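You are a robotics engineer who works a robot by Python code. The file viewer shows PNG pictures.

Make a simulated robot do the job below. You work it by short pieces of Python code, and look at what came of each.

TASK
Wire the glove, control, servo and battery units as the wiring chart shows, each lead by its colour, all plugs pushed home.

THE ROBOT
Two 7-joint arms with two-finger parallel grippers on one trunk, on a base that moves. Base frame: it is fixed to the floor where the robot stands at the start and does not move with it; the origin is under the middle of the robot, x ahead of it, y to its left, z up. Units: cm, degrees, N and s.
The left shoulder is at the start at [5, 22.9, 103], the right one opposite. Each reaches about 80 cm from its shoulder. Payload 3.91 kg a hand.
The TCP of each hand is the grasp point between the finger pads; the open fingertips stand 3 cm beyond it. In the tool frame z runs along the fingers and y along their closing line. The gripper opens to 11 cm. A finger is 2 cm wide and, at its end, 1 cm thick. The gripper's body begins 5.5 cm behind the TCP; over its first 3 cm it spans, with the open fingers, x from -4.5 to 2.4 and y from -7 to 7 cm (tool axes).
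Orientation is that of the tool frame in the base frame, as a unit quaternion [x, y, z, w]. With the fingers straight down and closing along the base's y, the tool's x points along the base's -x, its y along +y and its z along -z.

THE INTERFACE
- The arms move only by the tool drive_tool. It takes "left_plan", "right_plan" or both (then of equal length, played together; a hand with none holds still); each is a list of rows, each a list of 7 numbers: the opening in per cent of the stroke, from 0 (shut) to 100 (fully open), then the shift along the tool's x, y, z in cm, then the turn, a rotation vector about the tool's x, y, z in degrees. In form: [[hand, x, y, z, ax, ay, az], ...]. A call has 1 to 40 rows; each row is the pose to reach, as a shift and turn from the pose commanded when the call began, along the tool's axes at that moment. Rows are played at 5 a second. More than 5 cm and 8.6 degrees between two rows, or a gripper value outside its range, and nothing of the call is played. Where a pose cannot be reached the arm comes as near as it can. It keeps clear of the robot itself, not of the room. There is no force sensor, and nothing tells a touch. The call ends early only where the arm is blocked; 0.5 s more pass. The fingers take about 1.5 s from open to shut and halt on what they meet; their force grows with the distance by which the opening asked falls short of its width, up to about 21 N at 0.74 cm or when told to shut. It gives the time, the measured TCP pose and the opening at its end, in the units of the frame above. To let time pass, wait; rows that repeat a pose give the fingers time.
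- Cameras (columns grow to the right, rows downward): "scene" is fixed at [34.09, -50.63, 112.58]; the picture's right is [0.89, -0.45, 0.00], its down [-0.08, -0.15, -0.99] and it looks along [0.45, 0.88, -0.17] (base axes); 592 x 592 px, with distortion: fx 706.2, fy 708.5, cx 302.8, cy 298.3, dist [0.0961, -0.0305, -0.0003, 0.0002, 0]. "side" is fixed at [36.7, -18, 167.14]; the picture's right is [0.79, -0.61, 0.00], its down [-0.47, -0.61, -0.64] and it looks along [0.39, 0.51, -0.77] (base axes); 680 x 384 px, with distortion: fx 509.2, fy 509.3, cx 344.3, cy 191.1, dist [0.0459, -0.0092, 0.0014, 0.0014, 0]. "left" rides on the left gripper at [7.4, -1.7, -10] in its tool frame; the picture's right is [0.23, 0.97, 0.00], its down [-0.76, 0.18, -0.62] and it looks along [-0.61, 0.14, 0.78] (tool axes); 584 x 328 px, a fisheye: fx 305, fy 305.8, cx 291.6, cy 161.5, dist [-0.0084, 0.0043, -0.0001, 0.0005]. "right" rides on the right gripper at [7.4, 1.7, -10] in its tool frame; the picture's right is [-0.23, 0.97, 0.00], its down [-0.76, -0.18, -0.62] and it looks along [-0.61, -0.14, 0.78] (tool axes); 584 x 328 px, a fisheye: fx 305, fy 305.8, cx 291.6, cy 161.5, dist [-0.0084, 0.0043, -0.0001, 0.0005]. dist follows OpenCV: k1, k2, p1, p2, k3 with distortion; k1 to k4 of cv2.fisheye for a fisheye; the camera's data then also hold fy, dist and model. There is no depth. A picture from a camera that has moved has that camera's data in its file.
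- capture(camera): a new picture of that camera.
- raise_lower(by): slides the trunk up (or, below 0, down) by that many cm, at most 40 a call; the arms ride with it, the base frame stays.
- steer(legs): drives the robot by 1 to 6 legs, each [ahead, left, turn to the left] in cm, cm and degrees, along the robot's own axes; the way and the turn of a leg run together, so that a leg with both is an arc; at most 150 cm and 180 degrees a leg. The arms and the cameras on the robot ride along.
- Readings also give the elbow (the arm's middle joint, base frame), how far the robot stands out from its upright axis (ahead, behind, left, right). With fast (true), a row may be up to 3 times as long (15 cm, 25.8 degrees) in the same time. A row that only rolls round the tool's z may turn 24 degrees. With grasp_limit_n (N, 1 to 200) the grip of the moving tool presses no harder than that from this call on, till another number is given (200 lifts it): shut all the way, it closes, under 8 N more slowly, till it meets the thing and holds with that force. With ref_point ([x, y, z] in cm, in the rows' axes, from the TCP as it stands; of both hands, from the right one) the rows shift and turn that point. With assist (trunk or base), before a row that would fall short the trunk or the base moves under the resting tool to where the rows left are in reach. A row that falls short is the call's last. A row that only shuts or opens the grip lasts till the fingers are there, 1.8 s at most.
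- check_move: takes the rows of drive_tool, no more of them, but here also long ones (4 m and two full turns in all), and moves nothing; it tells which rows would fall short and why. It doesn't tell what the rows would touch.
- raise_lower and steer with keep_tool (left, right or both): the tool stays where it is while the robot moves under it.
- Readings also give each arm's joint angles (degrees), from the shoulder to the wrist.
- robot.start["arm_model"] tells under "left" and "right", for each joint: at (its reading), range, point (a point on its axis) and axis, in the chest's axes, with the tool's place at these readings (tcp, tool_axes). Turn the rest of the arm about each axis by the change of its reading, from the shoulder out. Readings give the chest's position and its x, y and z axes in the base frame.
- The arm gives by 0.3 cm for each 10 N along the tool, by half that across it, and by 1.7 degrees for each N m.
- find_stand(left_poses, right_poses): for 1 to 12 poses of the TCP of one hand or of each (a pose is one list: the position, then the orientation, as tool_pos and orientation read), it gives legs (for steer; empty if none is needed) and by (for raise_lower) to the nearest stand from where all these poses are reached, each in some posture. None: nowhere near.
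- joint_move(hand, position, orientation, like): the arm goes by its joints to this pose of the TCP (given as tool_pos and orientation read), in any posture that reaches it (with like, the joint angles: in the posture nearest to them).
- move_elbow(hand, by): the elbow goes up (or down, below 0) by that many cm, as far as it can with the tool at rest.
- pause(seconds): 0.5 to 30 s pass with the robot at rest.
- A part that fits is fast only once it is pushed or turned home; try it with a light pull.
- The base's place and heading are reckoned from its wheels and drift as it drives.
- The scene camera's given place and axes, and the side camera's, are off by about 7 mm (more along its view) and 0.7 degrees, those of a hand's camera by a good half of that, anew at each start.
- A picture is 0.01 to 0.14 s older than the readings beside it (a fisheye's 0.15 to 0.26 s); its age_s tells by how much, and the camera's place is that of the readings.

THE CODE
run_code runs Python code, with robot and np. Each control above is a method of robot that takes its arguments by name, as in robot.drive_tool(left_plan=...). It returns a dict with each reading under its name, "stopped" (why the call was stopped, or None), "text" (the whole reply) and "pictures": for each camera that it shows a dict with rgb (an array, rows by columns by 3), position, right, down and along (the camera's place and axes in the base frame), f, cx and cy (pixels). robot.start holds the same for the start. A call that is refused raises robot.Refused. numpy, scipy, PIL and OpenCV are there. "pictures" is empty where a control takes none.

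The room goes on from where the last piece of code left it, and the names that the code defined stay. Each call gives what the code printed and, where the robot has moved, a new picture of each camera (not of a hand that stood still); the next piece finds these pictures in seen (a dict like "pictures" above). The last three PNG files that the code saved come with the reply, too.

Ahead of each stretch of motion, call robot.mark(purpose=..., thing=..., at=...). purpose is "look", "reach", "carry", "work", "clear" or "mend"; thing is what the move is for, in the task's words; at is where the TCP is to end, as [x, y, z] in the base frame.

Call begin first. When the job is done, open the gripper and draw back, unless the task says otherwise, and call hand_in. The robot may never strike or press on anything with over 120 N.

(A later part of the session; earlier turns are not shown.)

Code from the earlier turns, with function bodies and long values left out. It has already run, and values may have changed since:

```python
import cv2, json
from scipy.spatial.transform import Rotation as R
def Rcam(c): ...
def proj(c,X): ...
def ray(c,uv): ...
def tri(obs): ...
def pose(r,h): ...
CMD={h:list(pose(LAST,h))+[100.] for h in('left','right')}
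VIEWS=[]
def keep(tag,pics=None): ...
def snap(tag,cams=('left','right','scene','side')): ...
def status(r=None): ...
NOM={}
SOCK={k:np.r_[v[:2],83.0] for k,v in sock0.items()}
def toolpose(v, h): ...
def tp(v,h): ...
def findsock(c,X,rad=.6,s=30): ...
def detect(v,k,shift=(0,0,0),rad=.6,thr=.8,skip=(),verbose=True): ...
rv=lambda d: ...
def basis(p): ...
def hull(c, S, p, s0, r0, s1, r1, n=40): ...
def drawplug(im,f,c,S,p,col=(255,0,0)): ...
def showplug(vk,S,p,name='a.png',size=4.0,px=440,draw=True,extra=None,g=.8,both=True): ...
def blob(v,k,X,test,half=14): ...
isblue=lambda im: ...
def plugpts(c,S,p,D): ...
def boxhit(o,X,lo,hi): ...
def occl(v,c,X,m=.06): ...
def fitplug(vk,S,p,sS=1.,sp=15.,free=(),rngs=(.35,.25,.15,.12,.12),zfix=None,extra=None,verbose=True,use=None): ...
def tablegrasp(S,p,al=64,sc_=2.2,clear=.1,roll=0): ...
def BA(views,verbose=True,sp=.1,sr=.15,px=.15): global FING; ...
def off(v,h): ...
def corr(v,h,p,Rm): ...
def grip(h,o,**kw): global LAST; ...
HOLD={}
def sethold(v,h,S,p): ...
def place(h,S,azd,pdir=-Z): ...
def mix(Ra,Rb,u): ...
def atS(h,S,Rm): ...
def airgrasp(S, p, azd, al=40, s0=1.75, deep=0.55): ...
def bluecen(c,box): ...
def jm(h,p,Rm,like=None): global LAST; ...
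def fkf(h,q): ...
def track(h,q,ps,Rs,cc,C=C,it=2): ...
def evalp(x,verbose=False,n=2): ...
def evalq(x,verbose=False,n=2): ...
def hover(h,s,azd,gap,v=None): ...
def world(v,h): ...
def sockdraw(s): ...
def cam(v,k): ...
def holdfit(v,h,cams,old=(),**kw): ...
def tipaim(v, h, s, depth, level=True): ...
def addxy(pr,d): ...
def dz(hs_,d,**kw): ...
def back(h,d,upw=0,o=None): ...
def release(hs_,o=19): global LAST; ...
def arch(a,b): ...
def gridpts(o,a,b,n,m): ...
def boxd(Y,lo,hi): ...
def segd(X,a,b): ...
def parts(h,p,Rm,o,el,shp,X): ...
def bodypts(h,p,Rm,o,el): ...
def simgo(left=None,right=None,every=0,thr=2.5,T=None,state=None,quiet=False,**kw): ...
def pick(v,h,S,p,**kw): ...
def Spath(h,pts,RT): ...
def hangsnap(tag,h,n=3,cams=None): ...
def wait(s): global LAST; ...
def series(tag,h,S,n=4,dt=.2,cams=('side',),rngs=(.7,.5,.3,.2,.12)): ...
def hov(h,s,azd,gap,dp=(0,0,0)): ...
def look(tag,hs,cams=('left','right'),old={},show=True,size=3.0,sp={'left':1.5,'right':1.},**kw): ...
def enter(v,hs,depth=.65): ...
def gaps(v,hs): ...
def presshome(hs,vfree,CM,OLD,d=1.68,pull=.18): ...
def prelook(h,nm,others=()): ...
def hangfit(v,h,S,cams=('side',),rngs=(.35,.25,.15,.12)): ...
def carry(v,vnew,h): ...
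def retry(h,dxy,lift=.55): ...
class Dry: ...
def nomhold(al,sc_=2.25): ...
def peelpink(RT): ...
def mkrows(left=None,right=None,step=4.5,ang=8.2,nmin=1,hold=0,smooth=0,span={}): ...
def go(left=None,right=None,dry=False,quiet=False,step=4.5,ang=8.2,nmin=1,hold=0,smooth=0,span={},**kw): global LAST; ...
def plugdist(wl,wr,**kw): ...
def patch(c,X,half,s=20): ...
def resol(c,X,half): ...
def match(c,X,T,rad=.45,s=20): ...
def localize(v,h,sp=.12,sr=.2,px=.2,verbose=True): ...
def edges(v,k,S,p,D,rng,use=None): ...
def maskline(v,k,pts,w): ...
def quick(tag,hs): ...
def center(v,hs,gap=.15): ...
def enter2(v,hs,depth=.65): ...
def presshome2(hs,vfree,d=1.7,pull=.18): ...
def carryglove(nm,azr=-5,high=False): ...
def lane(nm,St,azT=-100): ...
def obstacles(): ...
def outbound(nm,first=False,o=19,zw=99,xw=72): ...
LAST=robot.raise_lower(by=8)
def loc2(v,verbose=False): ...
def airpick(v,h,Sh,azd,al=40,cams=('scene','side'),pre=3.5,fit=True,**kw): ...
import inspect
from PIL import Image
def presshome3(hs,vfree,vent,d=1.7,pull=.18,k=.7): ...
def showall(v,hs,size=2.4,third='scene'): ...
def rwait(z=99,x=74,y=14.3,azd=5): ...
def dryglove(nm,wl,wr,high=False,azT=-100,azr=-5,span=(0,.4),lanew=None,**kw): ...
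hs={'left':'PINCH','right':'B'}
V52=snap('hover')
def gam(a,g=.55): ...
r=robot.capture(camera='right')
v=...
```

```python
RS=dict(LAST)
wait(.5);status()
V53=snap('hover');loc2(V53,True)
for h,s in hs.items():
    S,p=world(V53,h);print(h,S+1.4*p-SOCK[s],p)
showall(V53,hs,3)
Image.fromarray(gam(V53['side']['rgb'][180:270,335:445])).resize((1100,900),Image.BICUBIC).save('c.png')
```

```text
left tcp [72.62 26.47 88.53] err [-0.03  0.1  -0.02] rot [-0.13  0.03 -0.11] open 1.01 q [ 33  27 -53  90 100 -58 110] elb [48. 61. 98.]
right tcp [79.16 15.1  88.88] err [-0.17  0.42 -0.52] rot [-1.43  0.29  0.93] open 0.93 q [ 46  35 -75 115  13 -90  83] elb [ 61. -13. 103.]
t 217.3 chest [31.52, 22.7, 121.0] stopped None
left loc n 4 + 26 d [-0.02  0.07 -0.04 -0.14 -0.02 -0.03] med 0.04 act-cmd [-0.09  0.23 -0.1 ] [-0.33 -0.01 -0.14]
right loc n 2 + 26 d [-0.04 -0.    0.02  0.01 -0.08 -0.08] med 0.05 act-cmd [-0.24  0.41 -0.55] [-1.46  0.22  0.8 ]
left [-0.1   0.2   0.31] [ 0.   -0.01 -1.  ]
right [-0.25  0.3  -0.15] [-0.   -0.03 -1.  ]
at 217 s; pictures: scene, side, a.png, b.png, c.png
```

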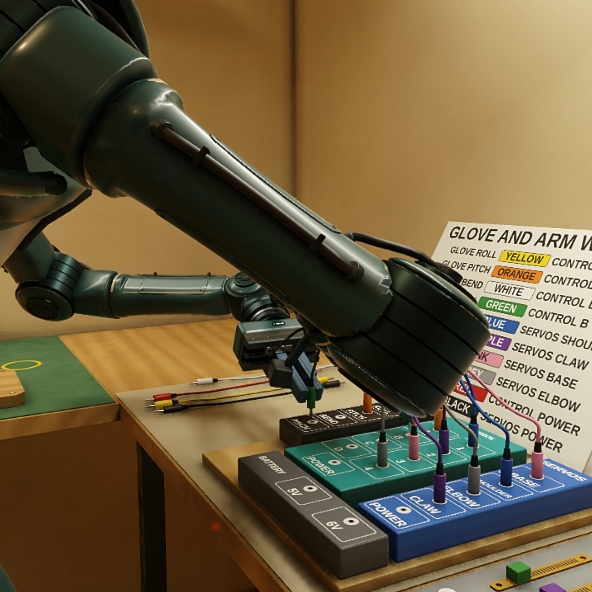

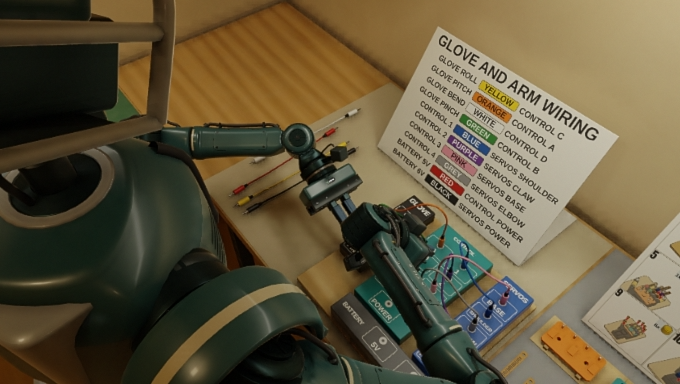

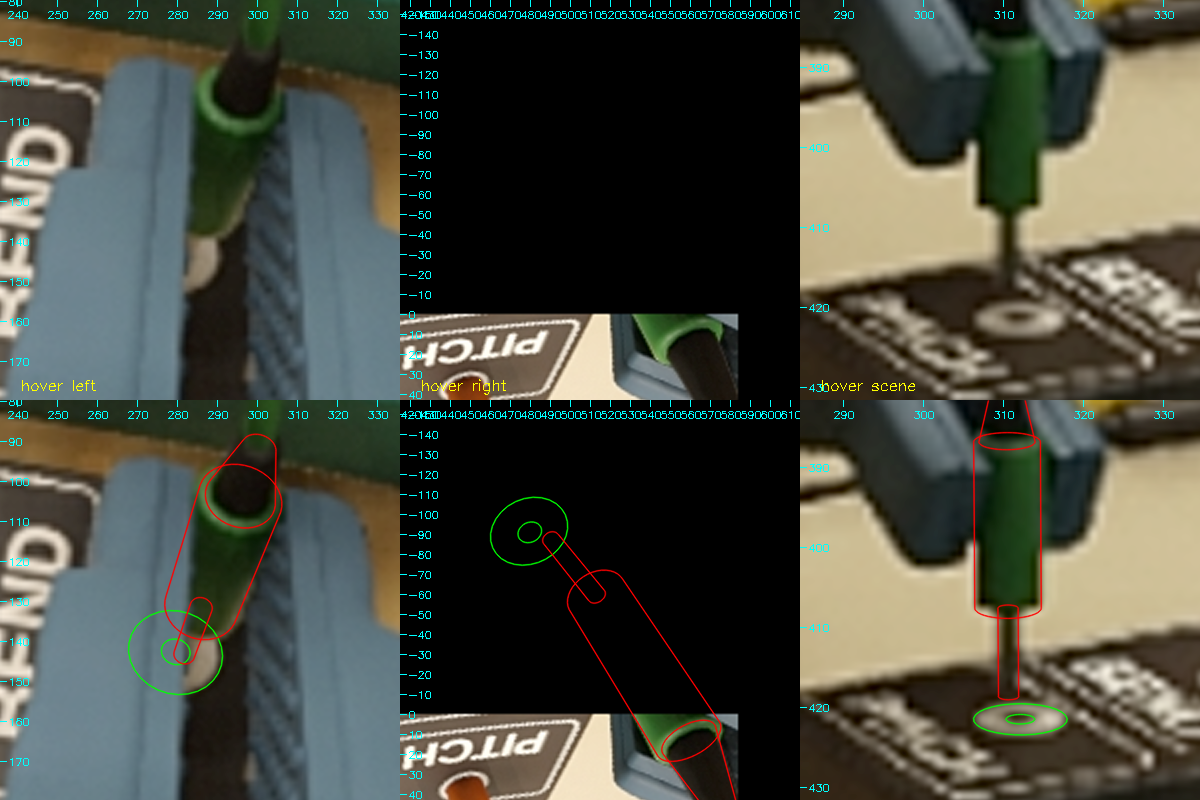

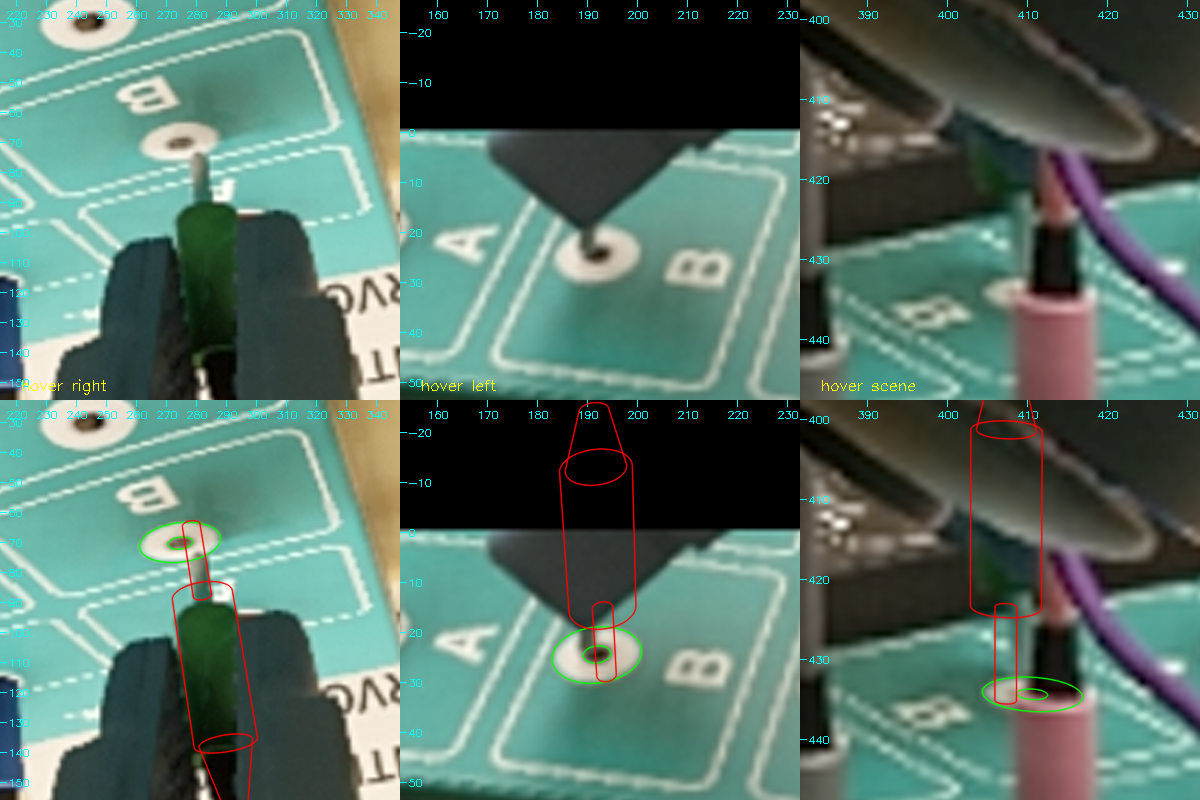

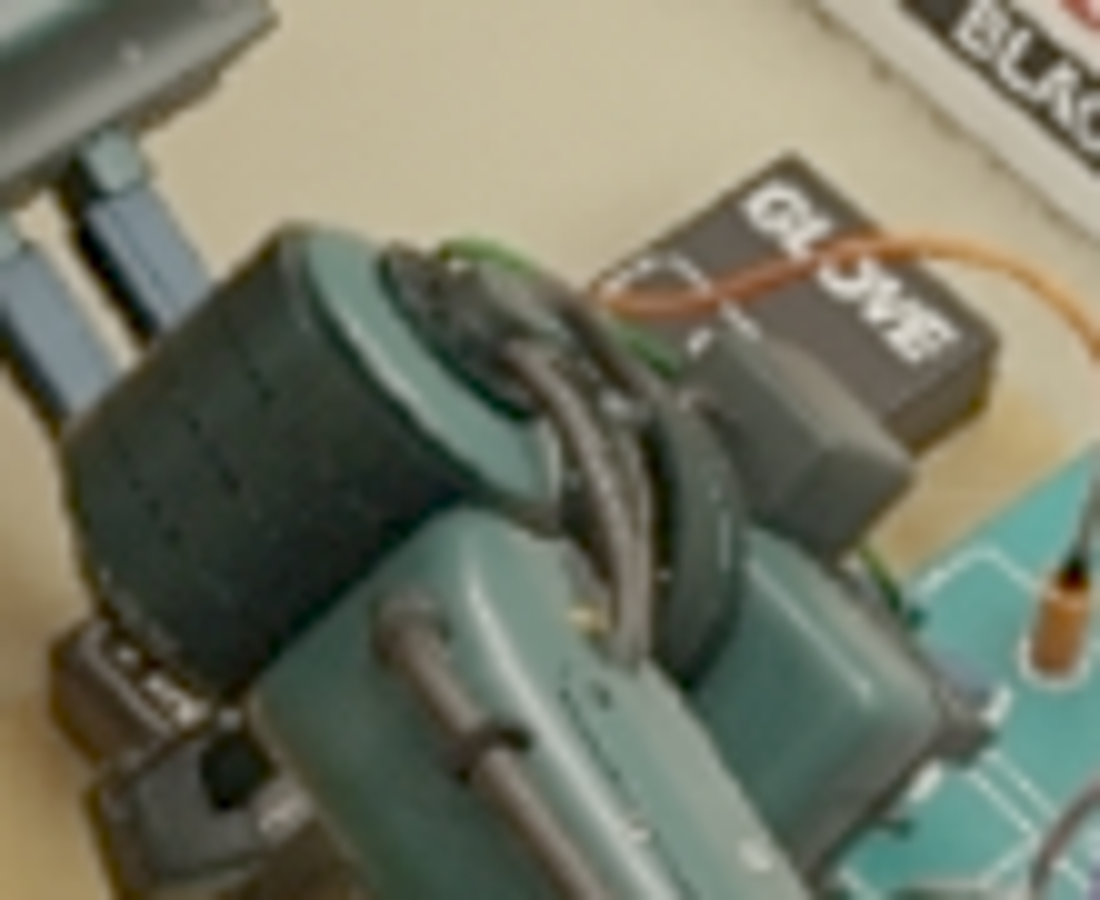

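```python
pr_,Rr_=pose(LAST,'right');CMD['right']=[pr_,Rr_,0]
V53['cmd']['right']=[pr_.copy(),Rr_.copy(),0]
H51=HOLD['right']
c=cam(V53,'right');cl=cam(V53,'left');cs=cam(V53,'scene')
tip=tri([(c,(280.6,72.5)),(cl,(190.3,24.3)),(cs,(409,433))]) if False else None
S0,p0=world(V53,'right')
p1=R.from_rotvec([0,-np.radians(6),0]).apply(p0);S1=S0+[.15,0,.25]
V53['use_left']=('tip',);V53['use_scene']=('pin',)
t,Rm=tp(V53,'right');ex=lambda S,q:np.array([(Rm[:,1]@(S-t))/.05,(Rm[:,1]@q)/.012])
for cams in (('right',),('right','left'),('right','left','scene')):
    S,p,_=fitplug([(V53,k) for k in cams],S1,p1,sS=.3,sp=6,extra=ex,rngs=(.3,.2,.12,.1));print(cams,S+1.4*p-SOCK['B'],Rm.T@(S-t),Rm.T@p)
showplug([(V53,k) for k in('right','left','scene')],S+.3*p,p,'a.png',size=2.8,px=400,draw=False,extra=lambda im,f,c:(sockdraw('B')(im,f,c),drawplug(im,f,c,S,p)))
```

```text
S [80.64 14.9  85.59] p [0.125, -0.036, -0.992] sd [0.17 0.04 0.09 0.56 1.72] n [22] med 0.14 {}
('right',) [-0.02  0.3   0.25] [0.91 0.01 3.5 ] [ 0.54 -0.    0.84]
S [80.78 14.86 85.49] p [0.071, -0.025, -0.997] sd [0.12 0.03 0.06 0.46 1.08] n [22, 2] med 0.21 {}
('right', 'left') [0.04 0.28 0.14] [ 0.87 -0.01  3.68] [0.59 0.01 0.81]
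S [80.81 14.86 85.47] p [0.067, -0.024, -0.997] sd [0.04 0.01 0.02 0.46 0.84] n [22, 2, 8] med 0.21 {}
('right', 'left', 'scene') [0.06 0.27 0.12] [ 0.86 -0.02  3.7 ] [0.59 0.01 0.81]
at 217 s; pictures: a.png
```

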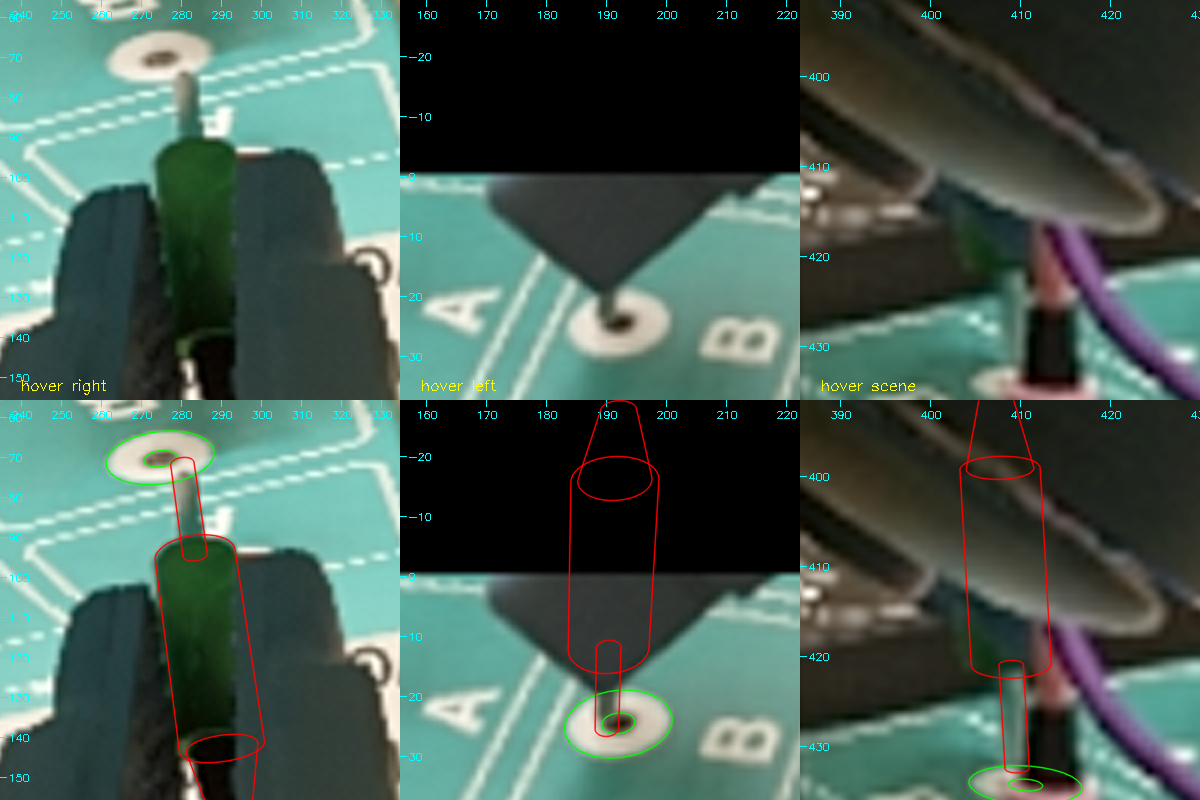

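```python
def crop(v,k,x0,y0,x1,y1,s,g=.7):
    a=gam(v[k]['rgb'][y0:y1,x0:x1],g);im=cv2.resize(a,None,fx=s,fy=s,interpolation=cv2.INTER_CUBIC)
    st=5 if x1-x0>14 else 2
    for x in range(-(-x0//st)*st,x1,st):cv2.line(im,(int((x-x0+.5)*s),0),(int((x-x0+.5)*s),8),(0,255,255),1);cv2.putText(im,str(x),(int((x-x0+.5)*s)-12,22),0,.4,(0,255,255),1)
    for y in range(-(-y0//st)*st,y1,st):cv2.line(im,(0,int((y-y0+.5)*s)),(8,int((y-y0+.5)*s)),(0,255,255),1);cv2.putText(im,str(y),(10,int((y-y0+.5)*s)+4),0,.4,(0,255,255),1)
    return im
Image.fromarray(np.hstack([crop(V53,'right',266,62,296,98,15),crop(V53,'left',176,4,206,40,15),crop(V53,'scene',395,406,425,442,15)])).save('a.png')
def ex2(S,q):
    T=S+(1.4-.08)*q
    return np.r_[(Rm[:,1]@(S-t))/.05,(Rm[:,1]@q)/.012,(proj(cl,T)[0]-[190.1,23.6])/.5,(proj(cs,S+.7*q)[0][0]-409.2)/.3]
S,p,_=fitplug([(V53,'right')],S1,p1,sS=.3,sp=8,extra=ex2,rngs=(.3,.2,.12,.1));print(S+1.4*p-SOCK['B'],Rm.T@(S-t),Rm.T@p)
showplug([(V53,k) for k in('right','left','scene')],S+.3*p,p,'b.png',size=2.8,px=400,draw=False,extra=lambda im,f,c:(sockdraw('B')(im,f,c),drawplug(im,f,c,S,p)))
```

```text
S [80.75 14.87 85.54] p [0.112, -0.035, -0.993] sd [0.03 0.01 0.03 0.48 1.01] n [22] med 0.2 {}
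[0.07 0.27 0.2 ] [ 0.86 -0.01  3.61] [ 0.55 -0.    0.83]
at 217 s; pictures: a.png, b.png
```

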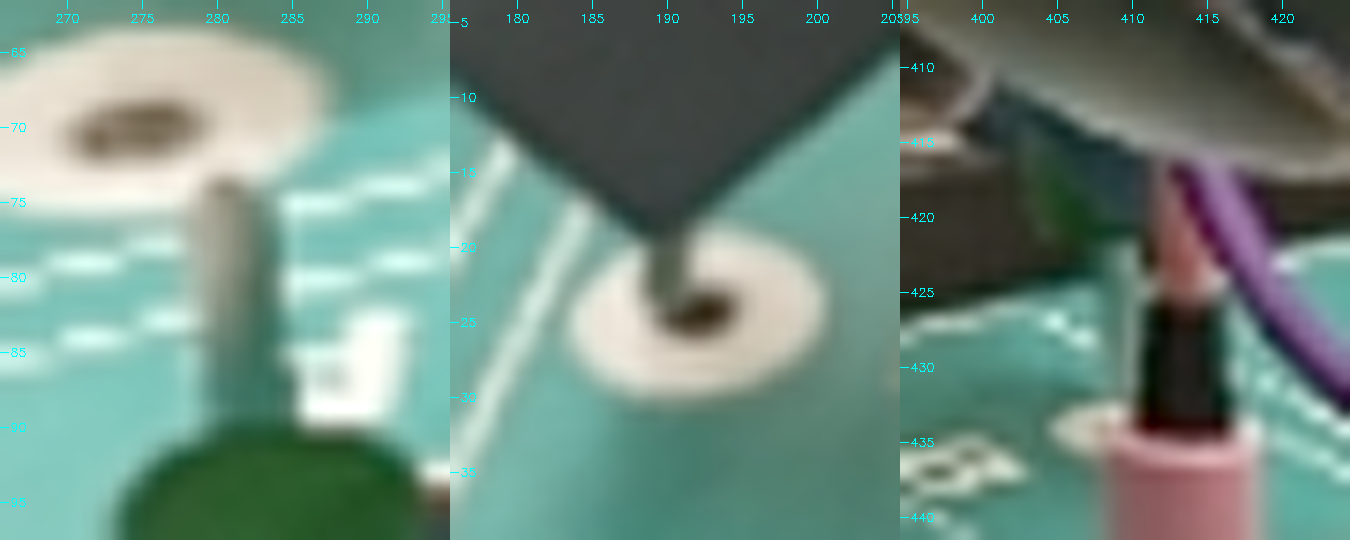

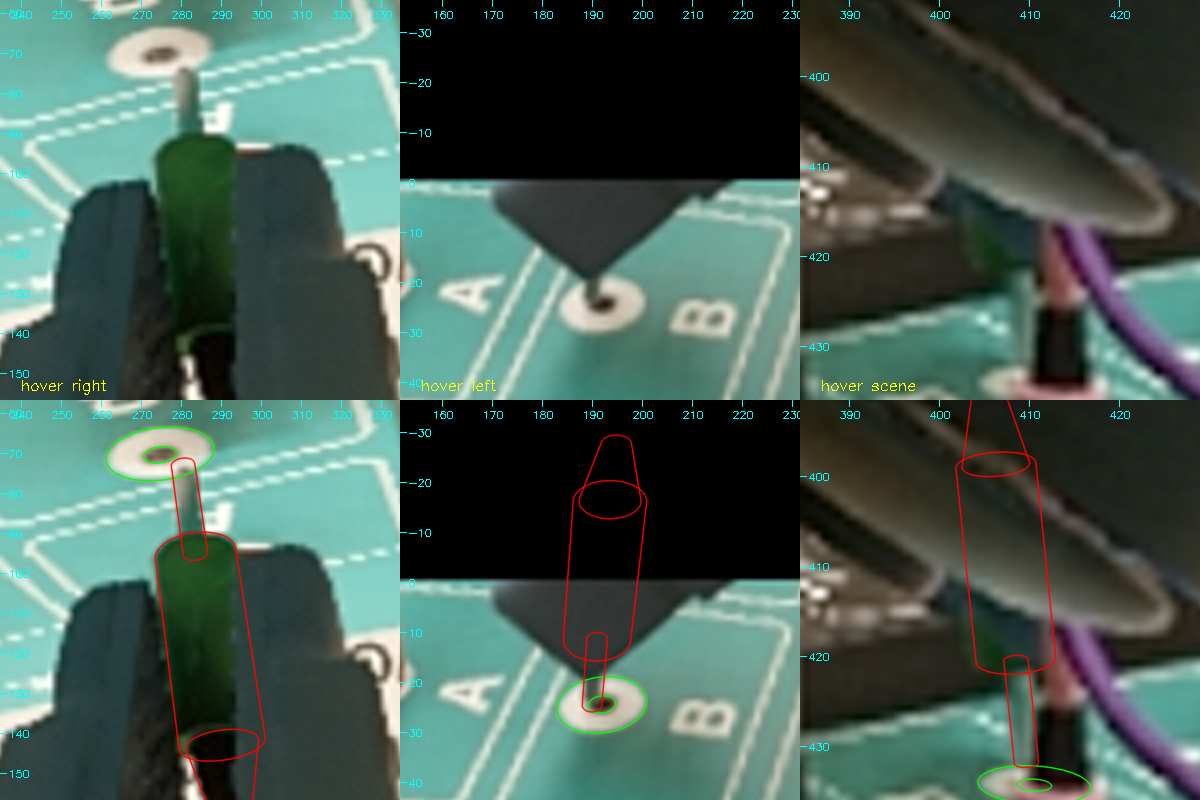

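```python
Sr,pr=S.copy(),p.copy();sethold(V53,'right',Sr,pr)
cd=cam(V52,'side');t,Rm=tp(V53,'right')
for uv in [(378.5,206),(381.7,204),(386,205.5),(392,209.5),(402,217),(422,236)]:
    d=ray(cd,uv)[0];out=[]
    for z in (94,96,98,100,102):
        X=cd['position']+d*(z-cd['position'][2])/d[2];out.append((X.round(1).tolist(),(Rm.T@(X-t)).round(1).tolist(),proj(c,X)[0].round().tolist(),proj(cl,X)[0].round().tolist()))
    print(uv);[print('    ',o) for o in out]
for uv in [(578,58),(582,130),(578,230),(566,280),(555,320)]:
    d=ray(c,uv)[0];print(uv,[(c['position']+d*k).round(1).tolist() for k in (7,8,9,10)])
print(c['position'],cl['position'])
Image.fromarray(gam(V53['left']['rgb'][0:130,200:420])).resize((1100,650),Image.BICUBIC).save('a.png')
Image.fromarray(gam(V53['scene']['rgb'][320:420,270:370])).resize((900,900),Image.BICUBIC).save('b.png')
```

```text
right hold S [ 0.86 -0.01  3.61] p [ 0.55 -0.    0.83] alpha 33.6
(378.5, 206)
     ([76.2, 23.5, 94.0], [-0.8, 8.1, -6.4], [539.0, 244.0], [228.0, -17.0])
     ([75.1, 22.4, 96.0], [-1.3, 6.8, -8.5], [528.0, 322.0], [272.0, -74.0])
     ([74.0, 21.2, 98.0], [-1.8, 5.5, -10.6], [503.0, 408.0], [319.0, -126.0])
     ([73.0, 20.1, 100.0], [-2.3, 4.3, -12.8], [465.0, 490.0], [364.0, -168.0])
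     ([71.9, 19.0, 102.0], [-2.8, 3.0, -14.9], [420.0, 558.0], [405.0, -200.0])
(381.7, 204)
     ([76.9, 23.5, 94.0], [-1.3, 8.1, -5.9], [528.0, 242.0], [207.0, -20.0])
     ([75.8, 22.4, 96.0], [-1.8, 6.8, -8.0], [517.0, 315.0], [251.0, -78.0])
     ([74.8, 21.2, 98.0], [-2.3, 5.6, -10.2], [495.0, 395.0], [298.0, -130.0])
     ([73.7, 20.1, 100.0], [-2.8, 4.3, -12.3], [461.0, 473.0], [345.0, -173.0])
     ([72.6, 19.0, 102.0], [-3.3, 3.1, -14.5], [419.0, 541.0], [387.0, -207.0])
(386, 205.5)
     ([77.3, 22.8, 94.0], [-1.7, 7.4, -5.6], [506.0, 247.0], [203.0, -30.0])
     ([76.2, 21.7, 96.0], [-2.2, 6.2, -7.7], [493.0, 318.0], [244.0, -85.0])
     ([75.1, 20.6, 98.0], [-2.7, 4.9, -9.9], [469.0, 395.0], [289.0, -135.0])
     ([74.0, 19.4, 100.0], [-3.1, 3.7, -12.1], [436.0, 470.0], [334.0, -176.0])
     ([72.9, 18.3, 102.0], [-3.6, 2.4, -14.2], [396.0, 534.0], [376.0, -209.0])
(392, 209.5)
     ([77.6, 21.4, 94.0], [-1.9, 6.1, -5.3], [470.0, 254.0], [207.0, -46.0])
     ([76.5, 20.4, 96.0], [-2.4, 4.9, -7.5], [453.0, 325.0], [245.0, -95.0])
     ([75.4, 19.3, 98.0], [-2.9, 3.7, -9.6], [427.0, 400.0], [286.0, -140.0])
     ([74.3, 18.2, 100.0], [-3.4, 2.5, -11.8], [393.0, 470.0], [327.0, -177.0])
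     ([73.2, 17.1, 102.0], [-3.9, 1.3, -14.0], [356.0, 530.0], [366.0, -208.0])
(402, 217)
     ([77.9, 19.1, 94.0], [-2.3, 3.8, -5.0], [405.0, 266.0], [216.0, -67.0])
     ([76.8, 18.1, 96.0], [-2.7, 2.6, -7.1], [383.0, 334.0], [250.0, -108.0])
     ([75.7, 17.1, 98.0], [-3.2, 1.5, -9.3], [355.0, 403.0], [285.0, -146.0])
     ([74.6, 16.0, 100.0], [-3.7, 0.3, -11.5], [323.0, 467.0], [321.0, -179.0])
     ([73.4, 15.0, 102.0], [-4.2, -0.8, -13.7], [291.0, 521.0], [356.0, -206.0])
(422, 236)
     ([78.0, 13.9, 94.0], [-2.5, -1.4, -4.6], [267.0, 282.0], [241.0, -96.0])
     ([76.8, 13.1, 96.0], [-3.0, -2.4, -6.8], [242.0, 340.0], [267.0, -126.0])
     ([75.7, 12.2, 98.0], [-3.4, -3.4, -9.0], [216.0, 396.0], [295.0, -153.0])
     ([74.6, 11.3, 100.0], [-3.9, -4.4, -11.2], [193.0, 447.0], [322.0, -178.0])
     ([73.5, 10.5, 102.0], [-4.4, -5.4, -13.3], [172.0, 491.0], [350.0, -200.0])
(578, 58) [[71.7, 22.9, 89.9], [72.3, 23.6, 89.7], [73.0, 24.3, 89.4], [73.7, 25.0, 89.1]]
(582, 130) [[72.2, 22.8, 91.3], [72.9, 23.4, 91.2], [73.6, 24.1, 91.1], [74.4, 24.8, 91.0]]
(578, 230) [[72.4, 22.3, 93.2], [73.2, 23.0, 93.3], [74.0, 23.6, 93.5], [74.8, 24.2, 93.7]]
(566, 280) [[72.5, 21.9, 94.1], [73.2, 22.5, 94.4], [74.0, 23.0, 94.7], [74.8, 23.6, 95.0]]
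(555, 320) [[72.4, 21.6, 94.8], [73.1, 22.1, 95.2], [73.9, 22.6, 95.6], [74.6, 23.1, 96.0]]
[67.01 18.07 91.96] [74.19 32.8  99.91]
at 217 s; pictures: a.png, b.png
```

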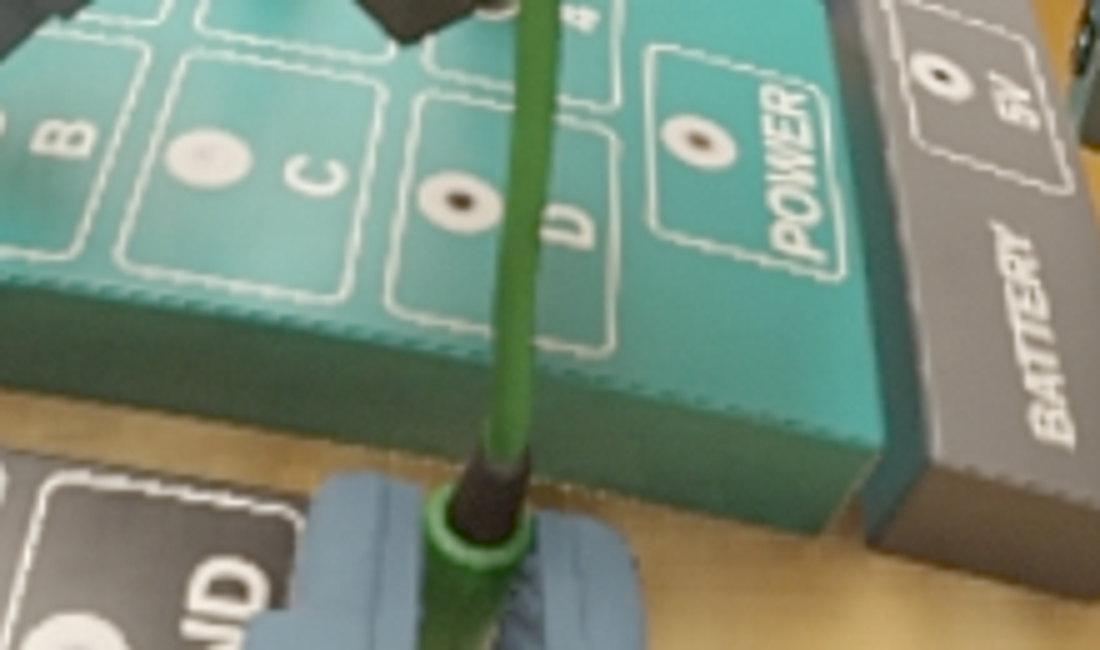

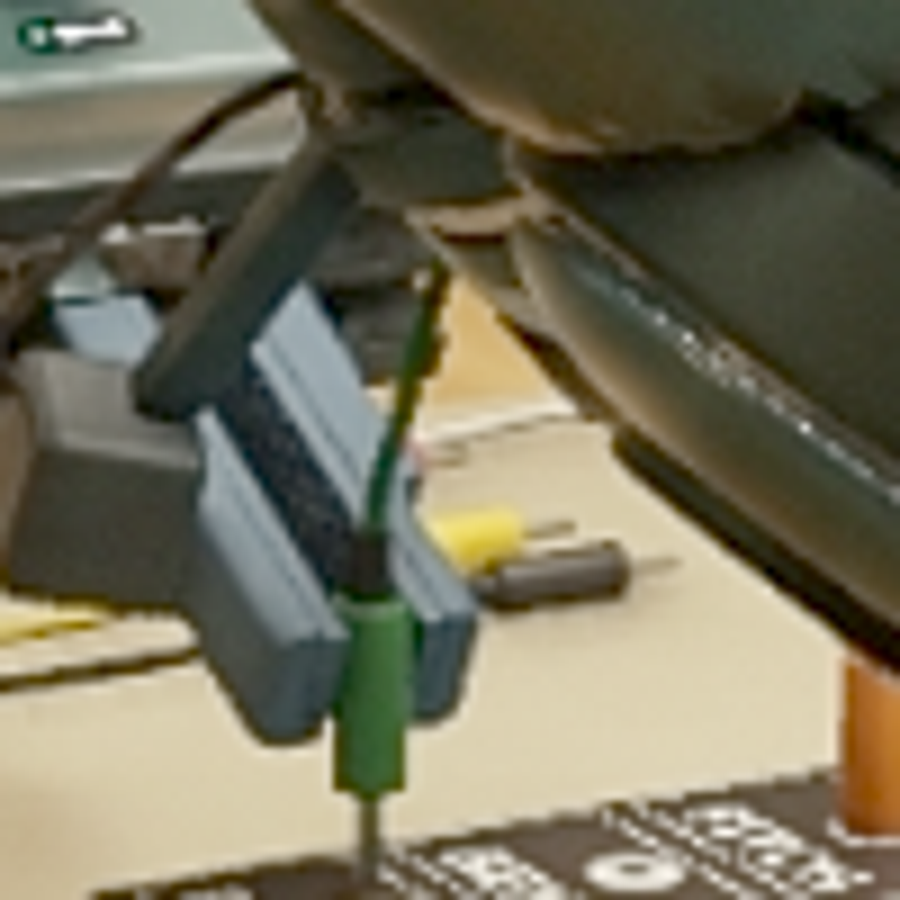

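```python
robot.mark(purpose='mend',thing='green lead: slacken the cable, right plug over B',at=[79.6,14.6,89.3])
pr2,Rr2=tipaim(V53,'right','B',-.3)
wl=[(CMD['left'][0]+np.array([.8,0,3.]),None,0)];wr=[(pr2,Rr2,0)]
simgo(wl,wr,step=1.2,nmin=4,span={'right':(.25,1)},hold=1)
go(wl,wr,step=1.2,nmin=4,span={'right':(.25,1)},hold=1)
hs={'right':'B'}
V54=quick('upright',hs);S,p=world(V54,'right');print(p)
showall(V54,hs,2.8)
Image.fromarray(gam(V54['side']['rgb'][180:270,335:445])).resize((1100,900),Image.BICUBIC).save('c.png')
```

```text
left 4 rows; margins [99. 50. 94. 52. 65. 56. 58.] maxerr 0.00 end [ 36.  27. -52.  92.  99. -59. 114.] [49. 61. 99.] 
     near: {'finger/units': (2.4, 0.0)}
right 4 rows; margins [112.  59.  72.  29. 142.  25.  89.] maxerr 0.00 end [ 47.  37. -71. 114.  22. -89.  80.] [ 61. -14. 104.] 
     near: {'finger/units': (2.0, 1.0), 'palm/grey': (1.9, 4.0), 'finger/orange': (2.3, 3.5)}
     hand-hand (2.9, 3.5)
left tcp [73.35 26.55 91.55] err [-0.1   0.18 -0.  ] rot [ 0.05  0.07 -0.04] open 1.01 q [ 35  28 -52  92  99 -59 114] elb [49. 61. 99.]
right tcp [79.59 14.7  89.22] err [-0.04  0.04  0.06] rot [0.41 0.16 0.42] open 0.93 q [ 47  37 -71 114  23 -89  80] elb [ 61. -14. 104.]
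t 218.3 chest [31.51, 22.7, 121.0] stopped None
upright right B tip-sock [0.01 0.08 0.36] act-cmd [-0.11  0.05  0.02]
[ 0.01  0.   -1.  ]
at 218 s; pictures: scene, right, left, side, a.png, c.png
```

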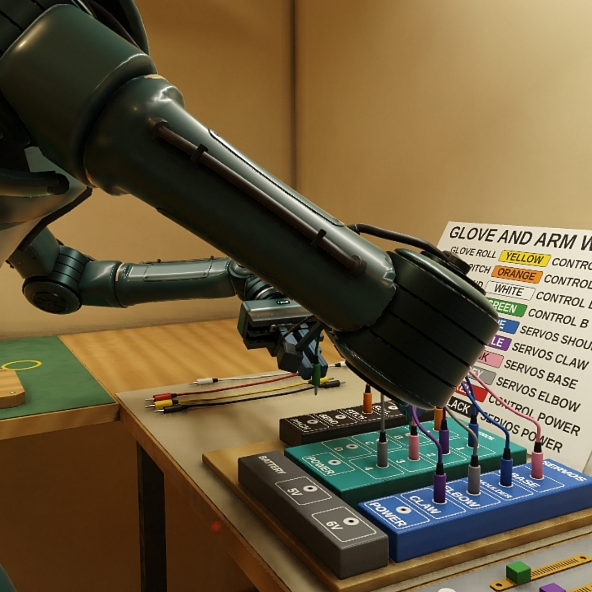

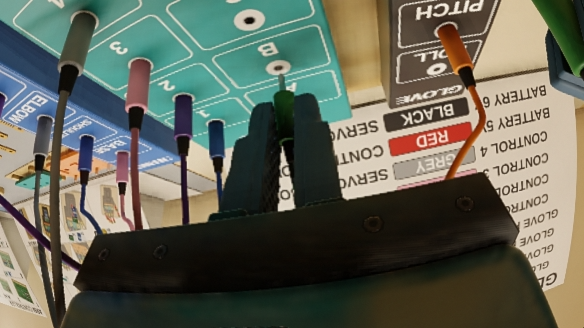

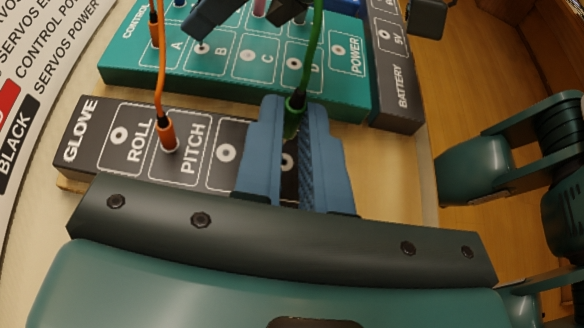

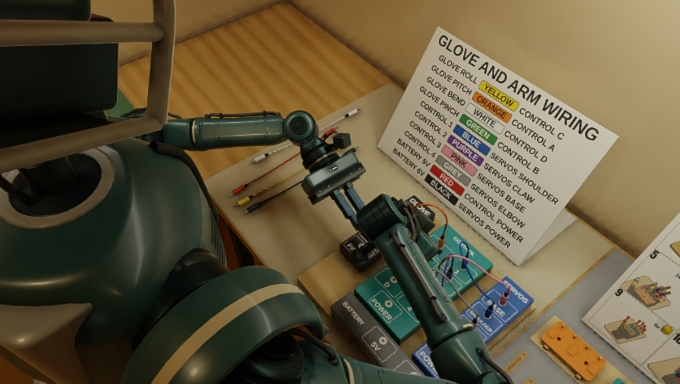

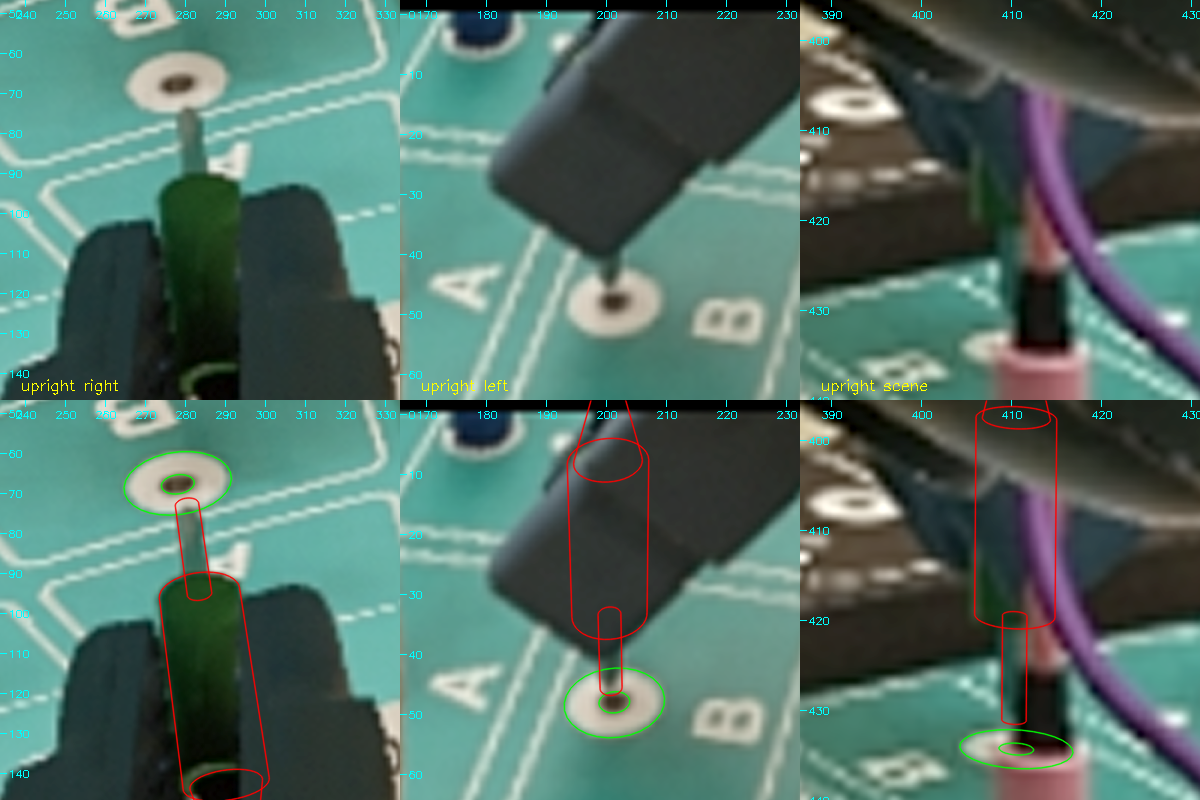

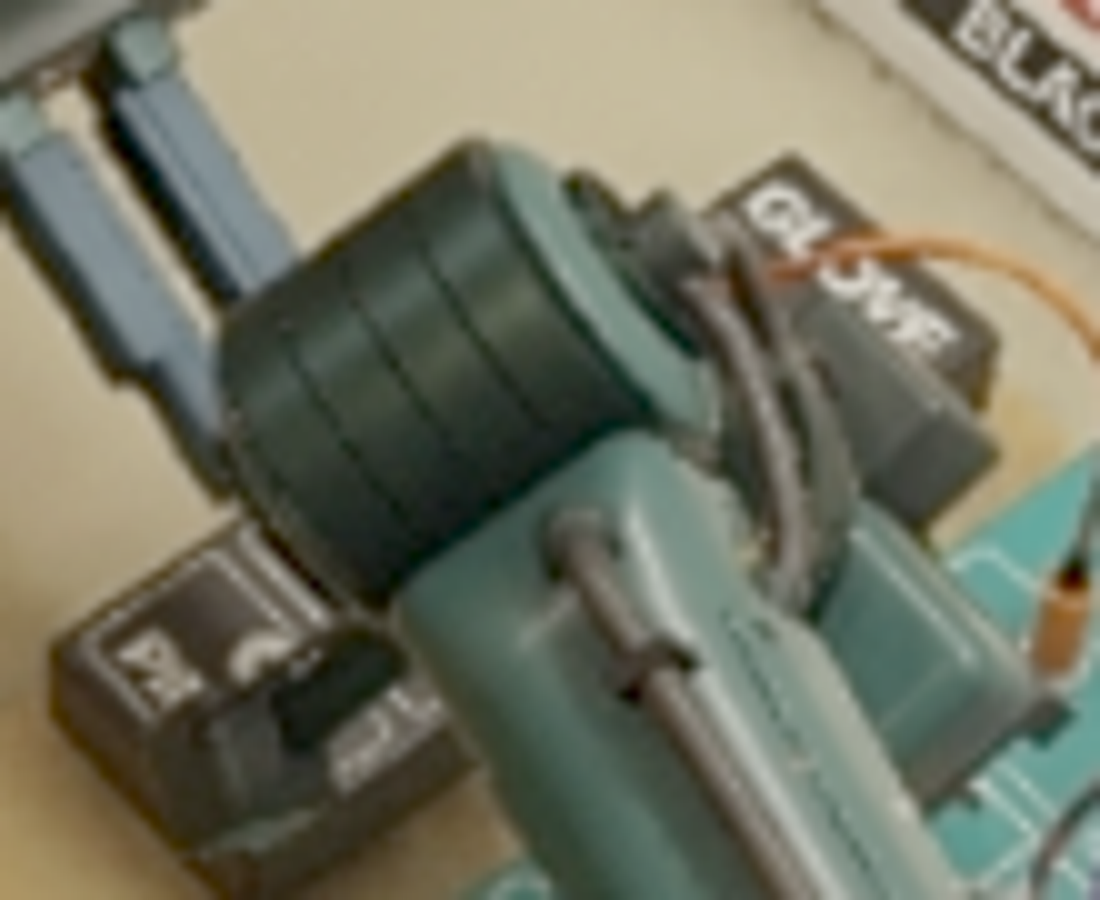

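```python
robot.mark(purpose='work',thing='green lead: plug into B',at=[79.6,14.6,87.5])
V55=enter2(V54,hs);showall(V55,hs,2.4)
```

```text
entered right B tip-sock [-0.03  0.01 -0.43] act-cmd [-0.08  0.03  0.25]
at 219 s; pictures: scene, right, side, a.png
```

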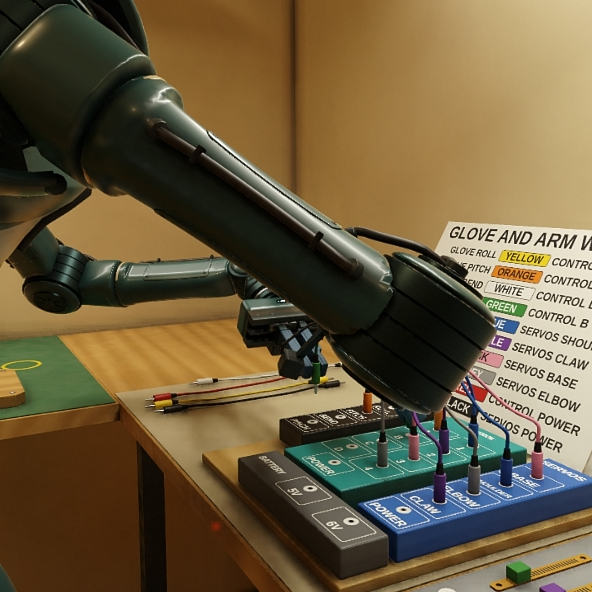

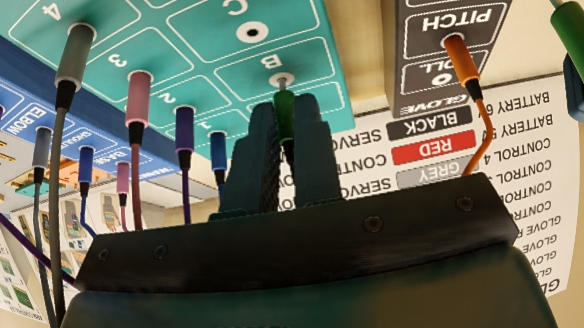

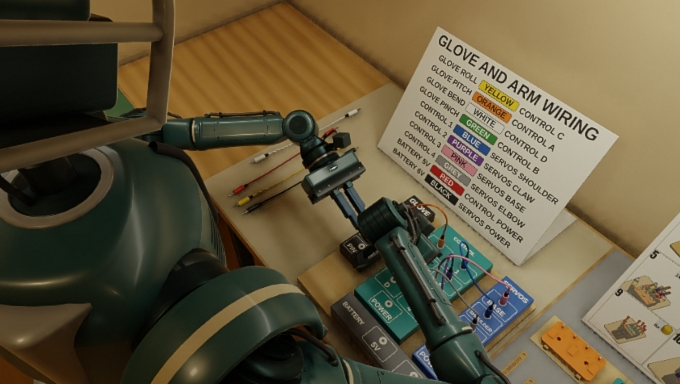

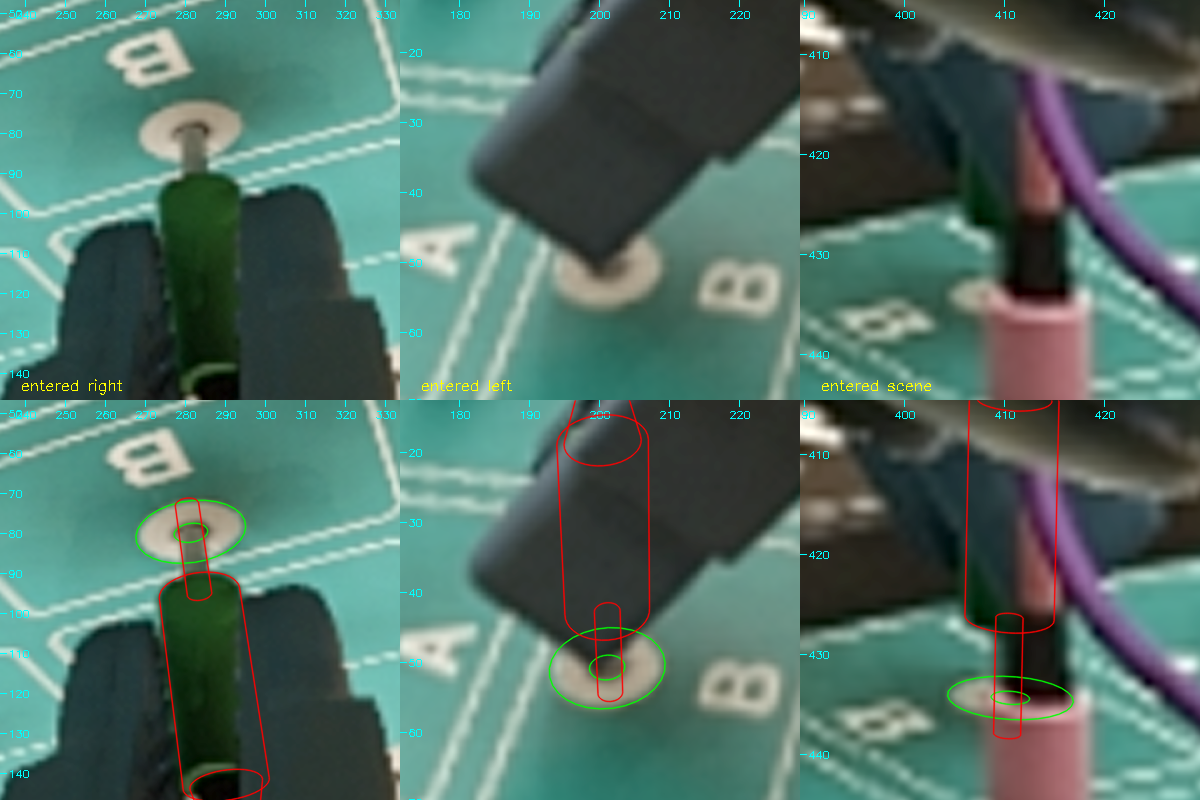

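```python
V56=presshome3(hs,V54,V55)
Image.fromarray(gam(V56['side']['rgb'][170:270,335:445])).resize((1100,1000),Image.BICUBIC).save('c.png')
```

```text
home right B tip-sock [-0.01  0.02 -1.44] act-cmd [-0.12  0.04  0.93]
gaps {'right': np.float64(-0.04065620378889889)} lag {'right': np.float64(0.9142310767479245)}
pull right B tip-sock [-0.02  0.02 -1.44] act-cmd [-0.07  0.05 -0.15]
after pull {'right': np.float64(-0.042728468787515794)} lag {'right': np.float64(-0.1670128607942729)}
at 222 s; pictures: scene, right, side, a.png, c.png
```

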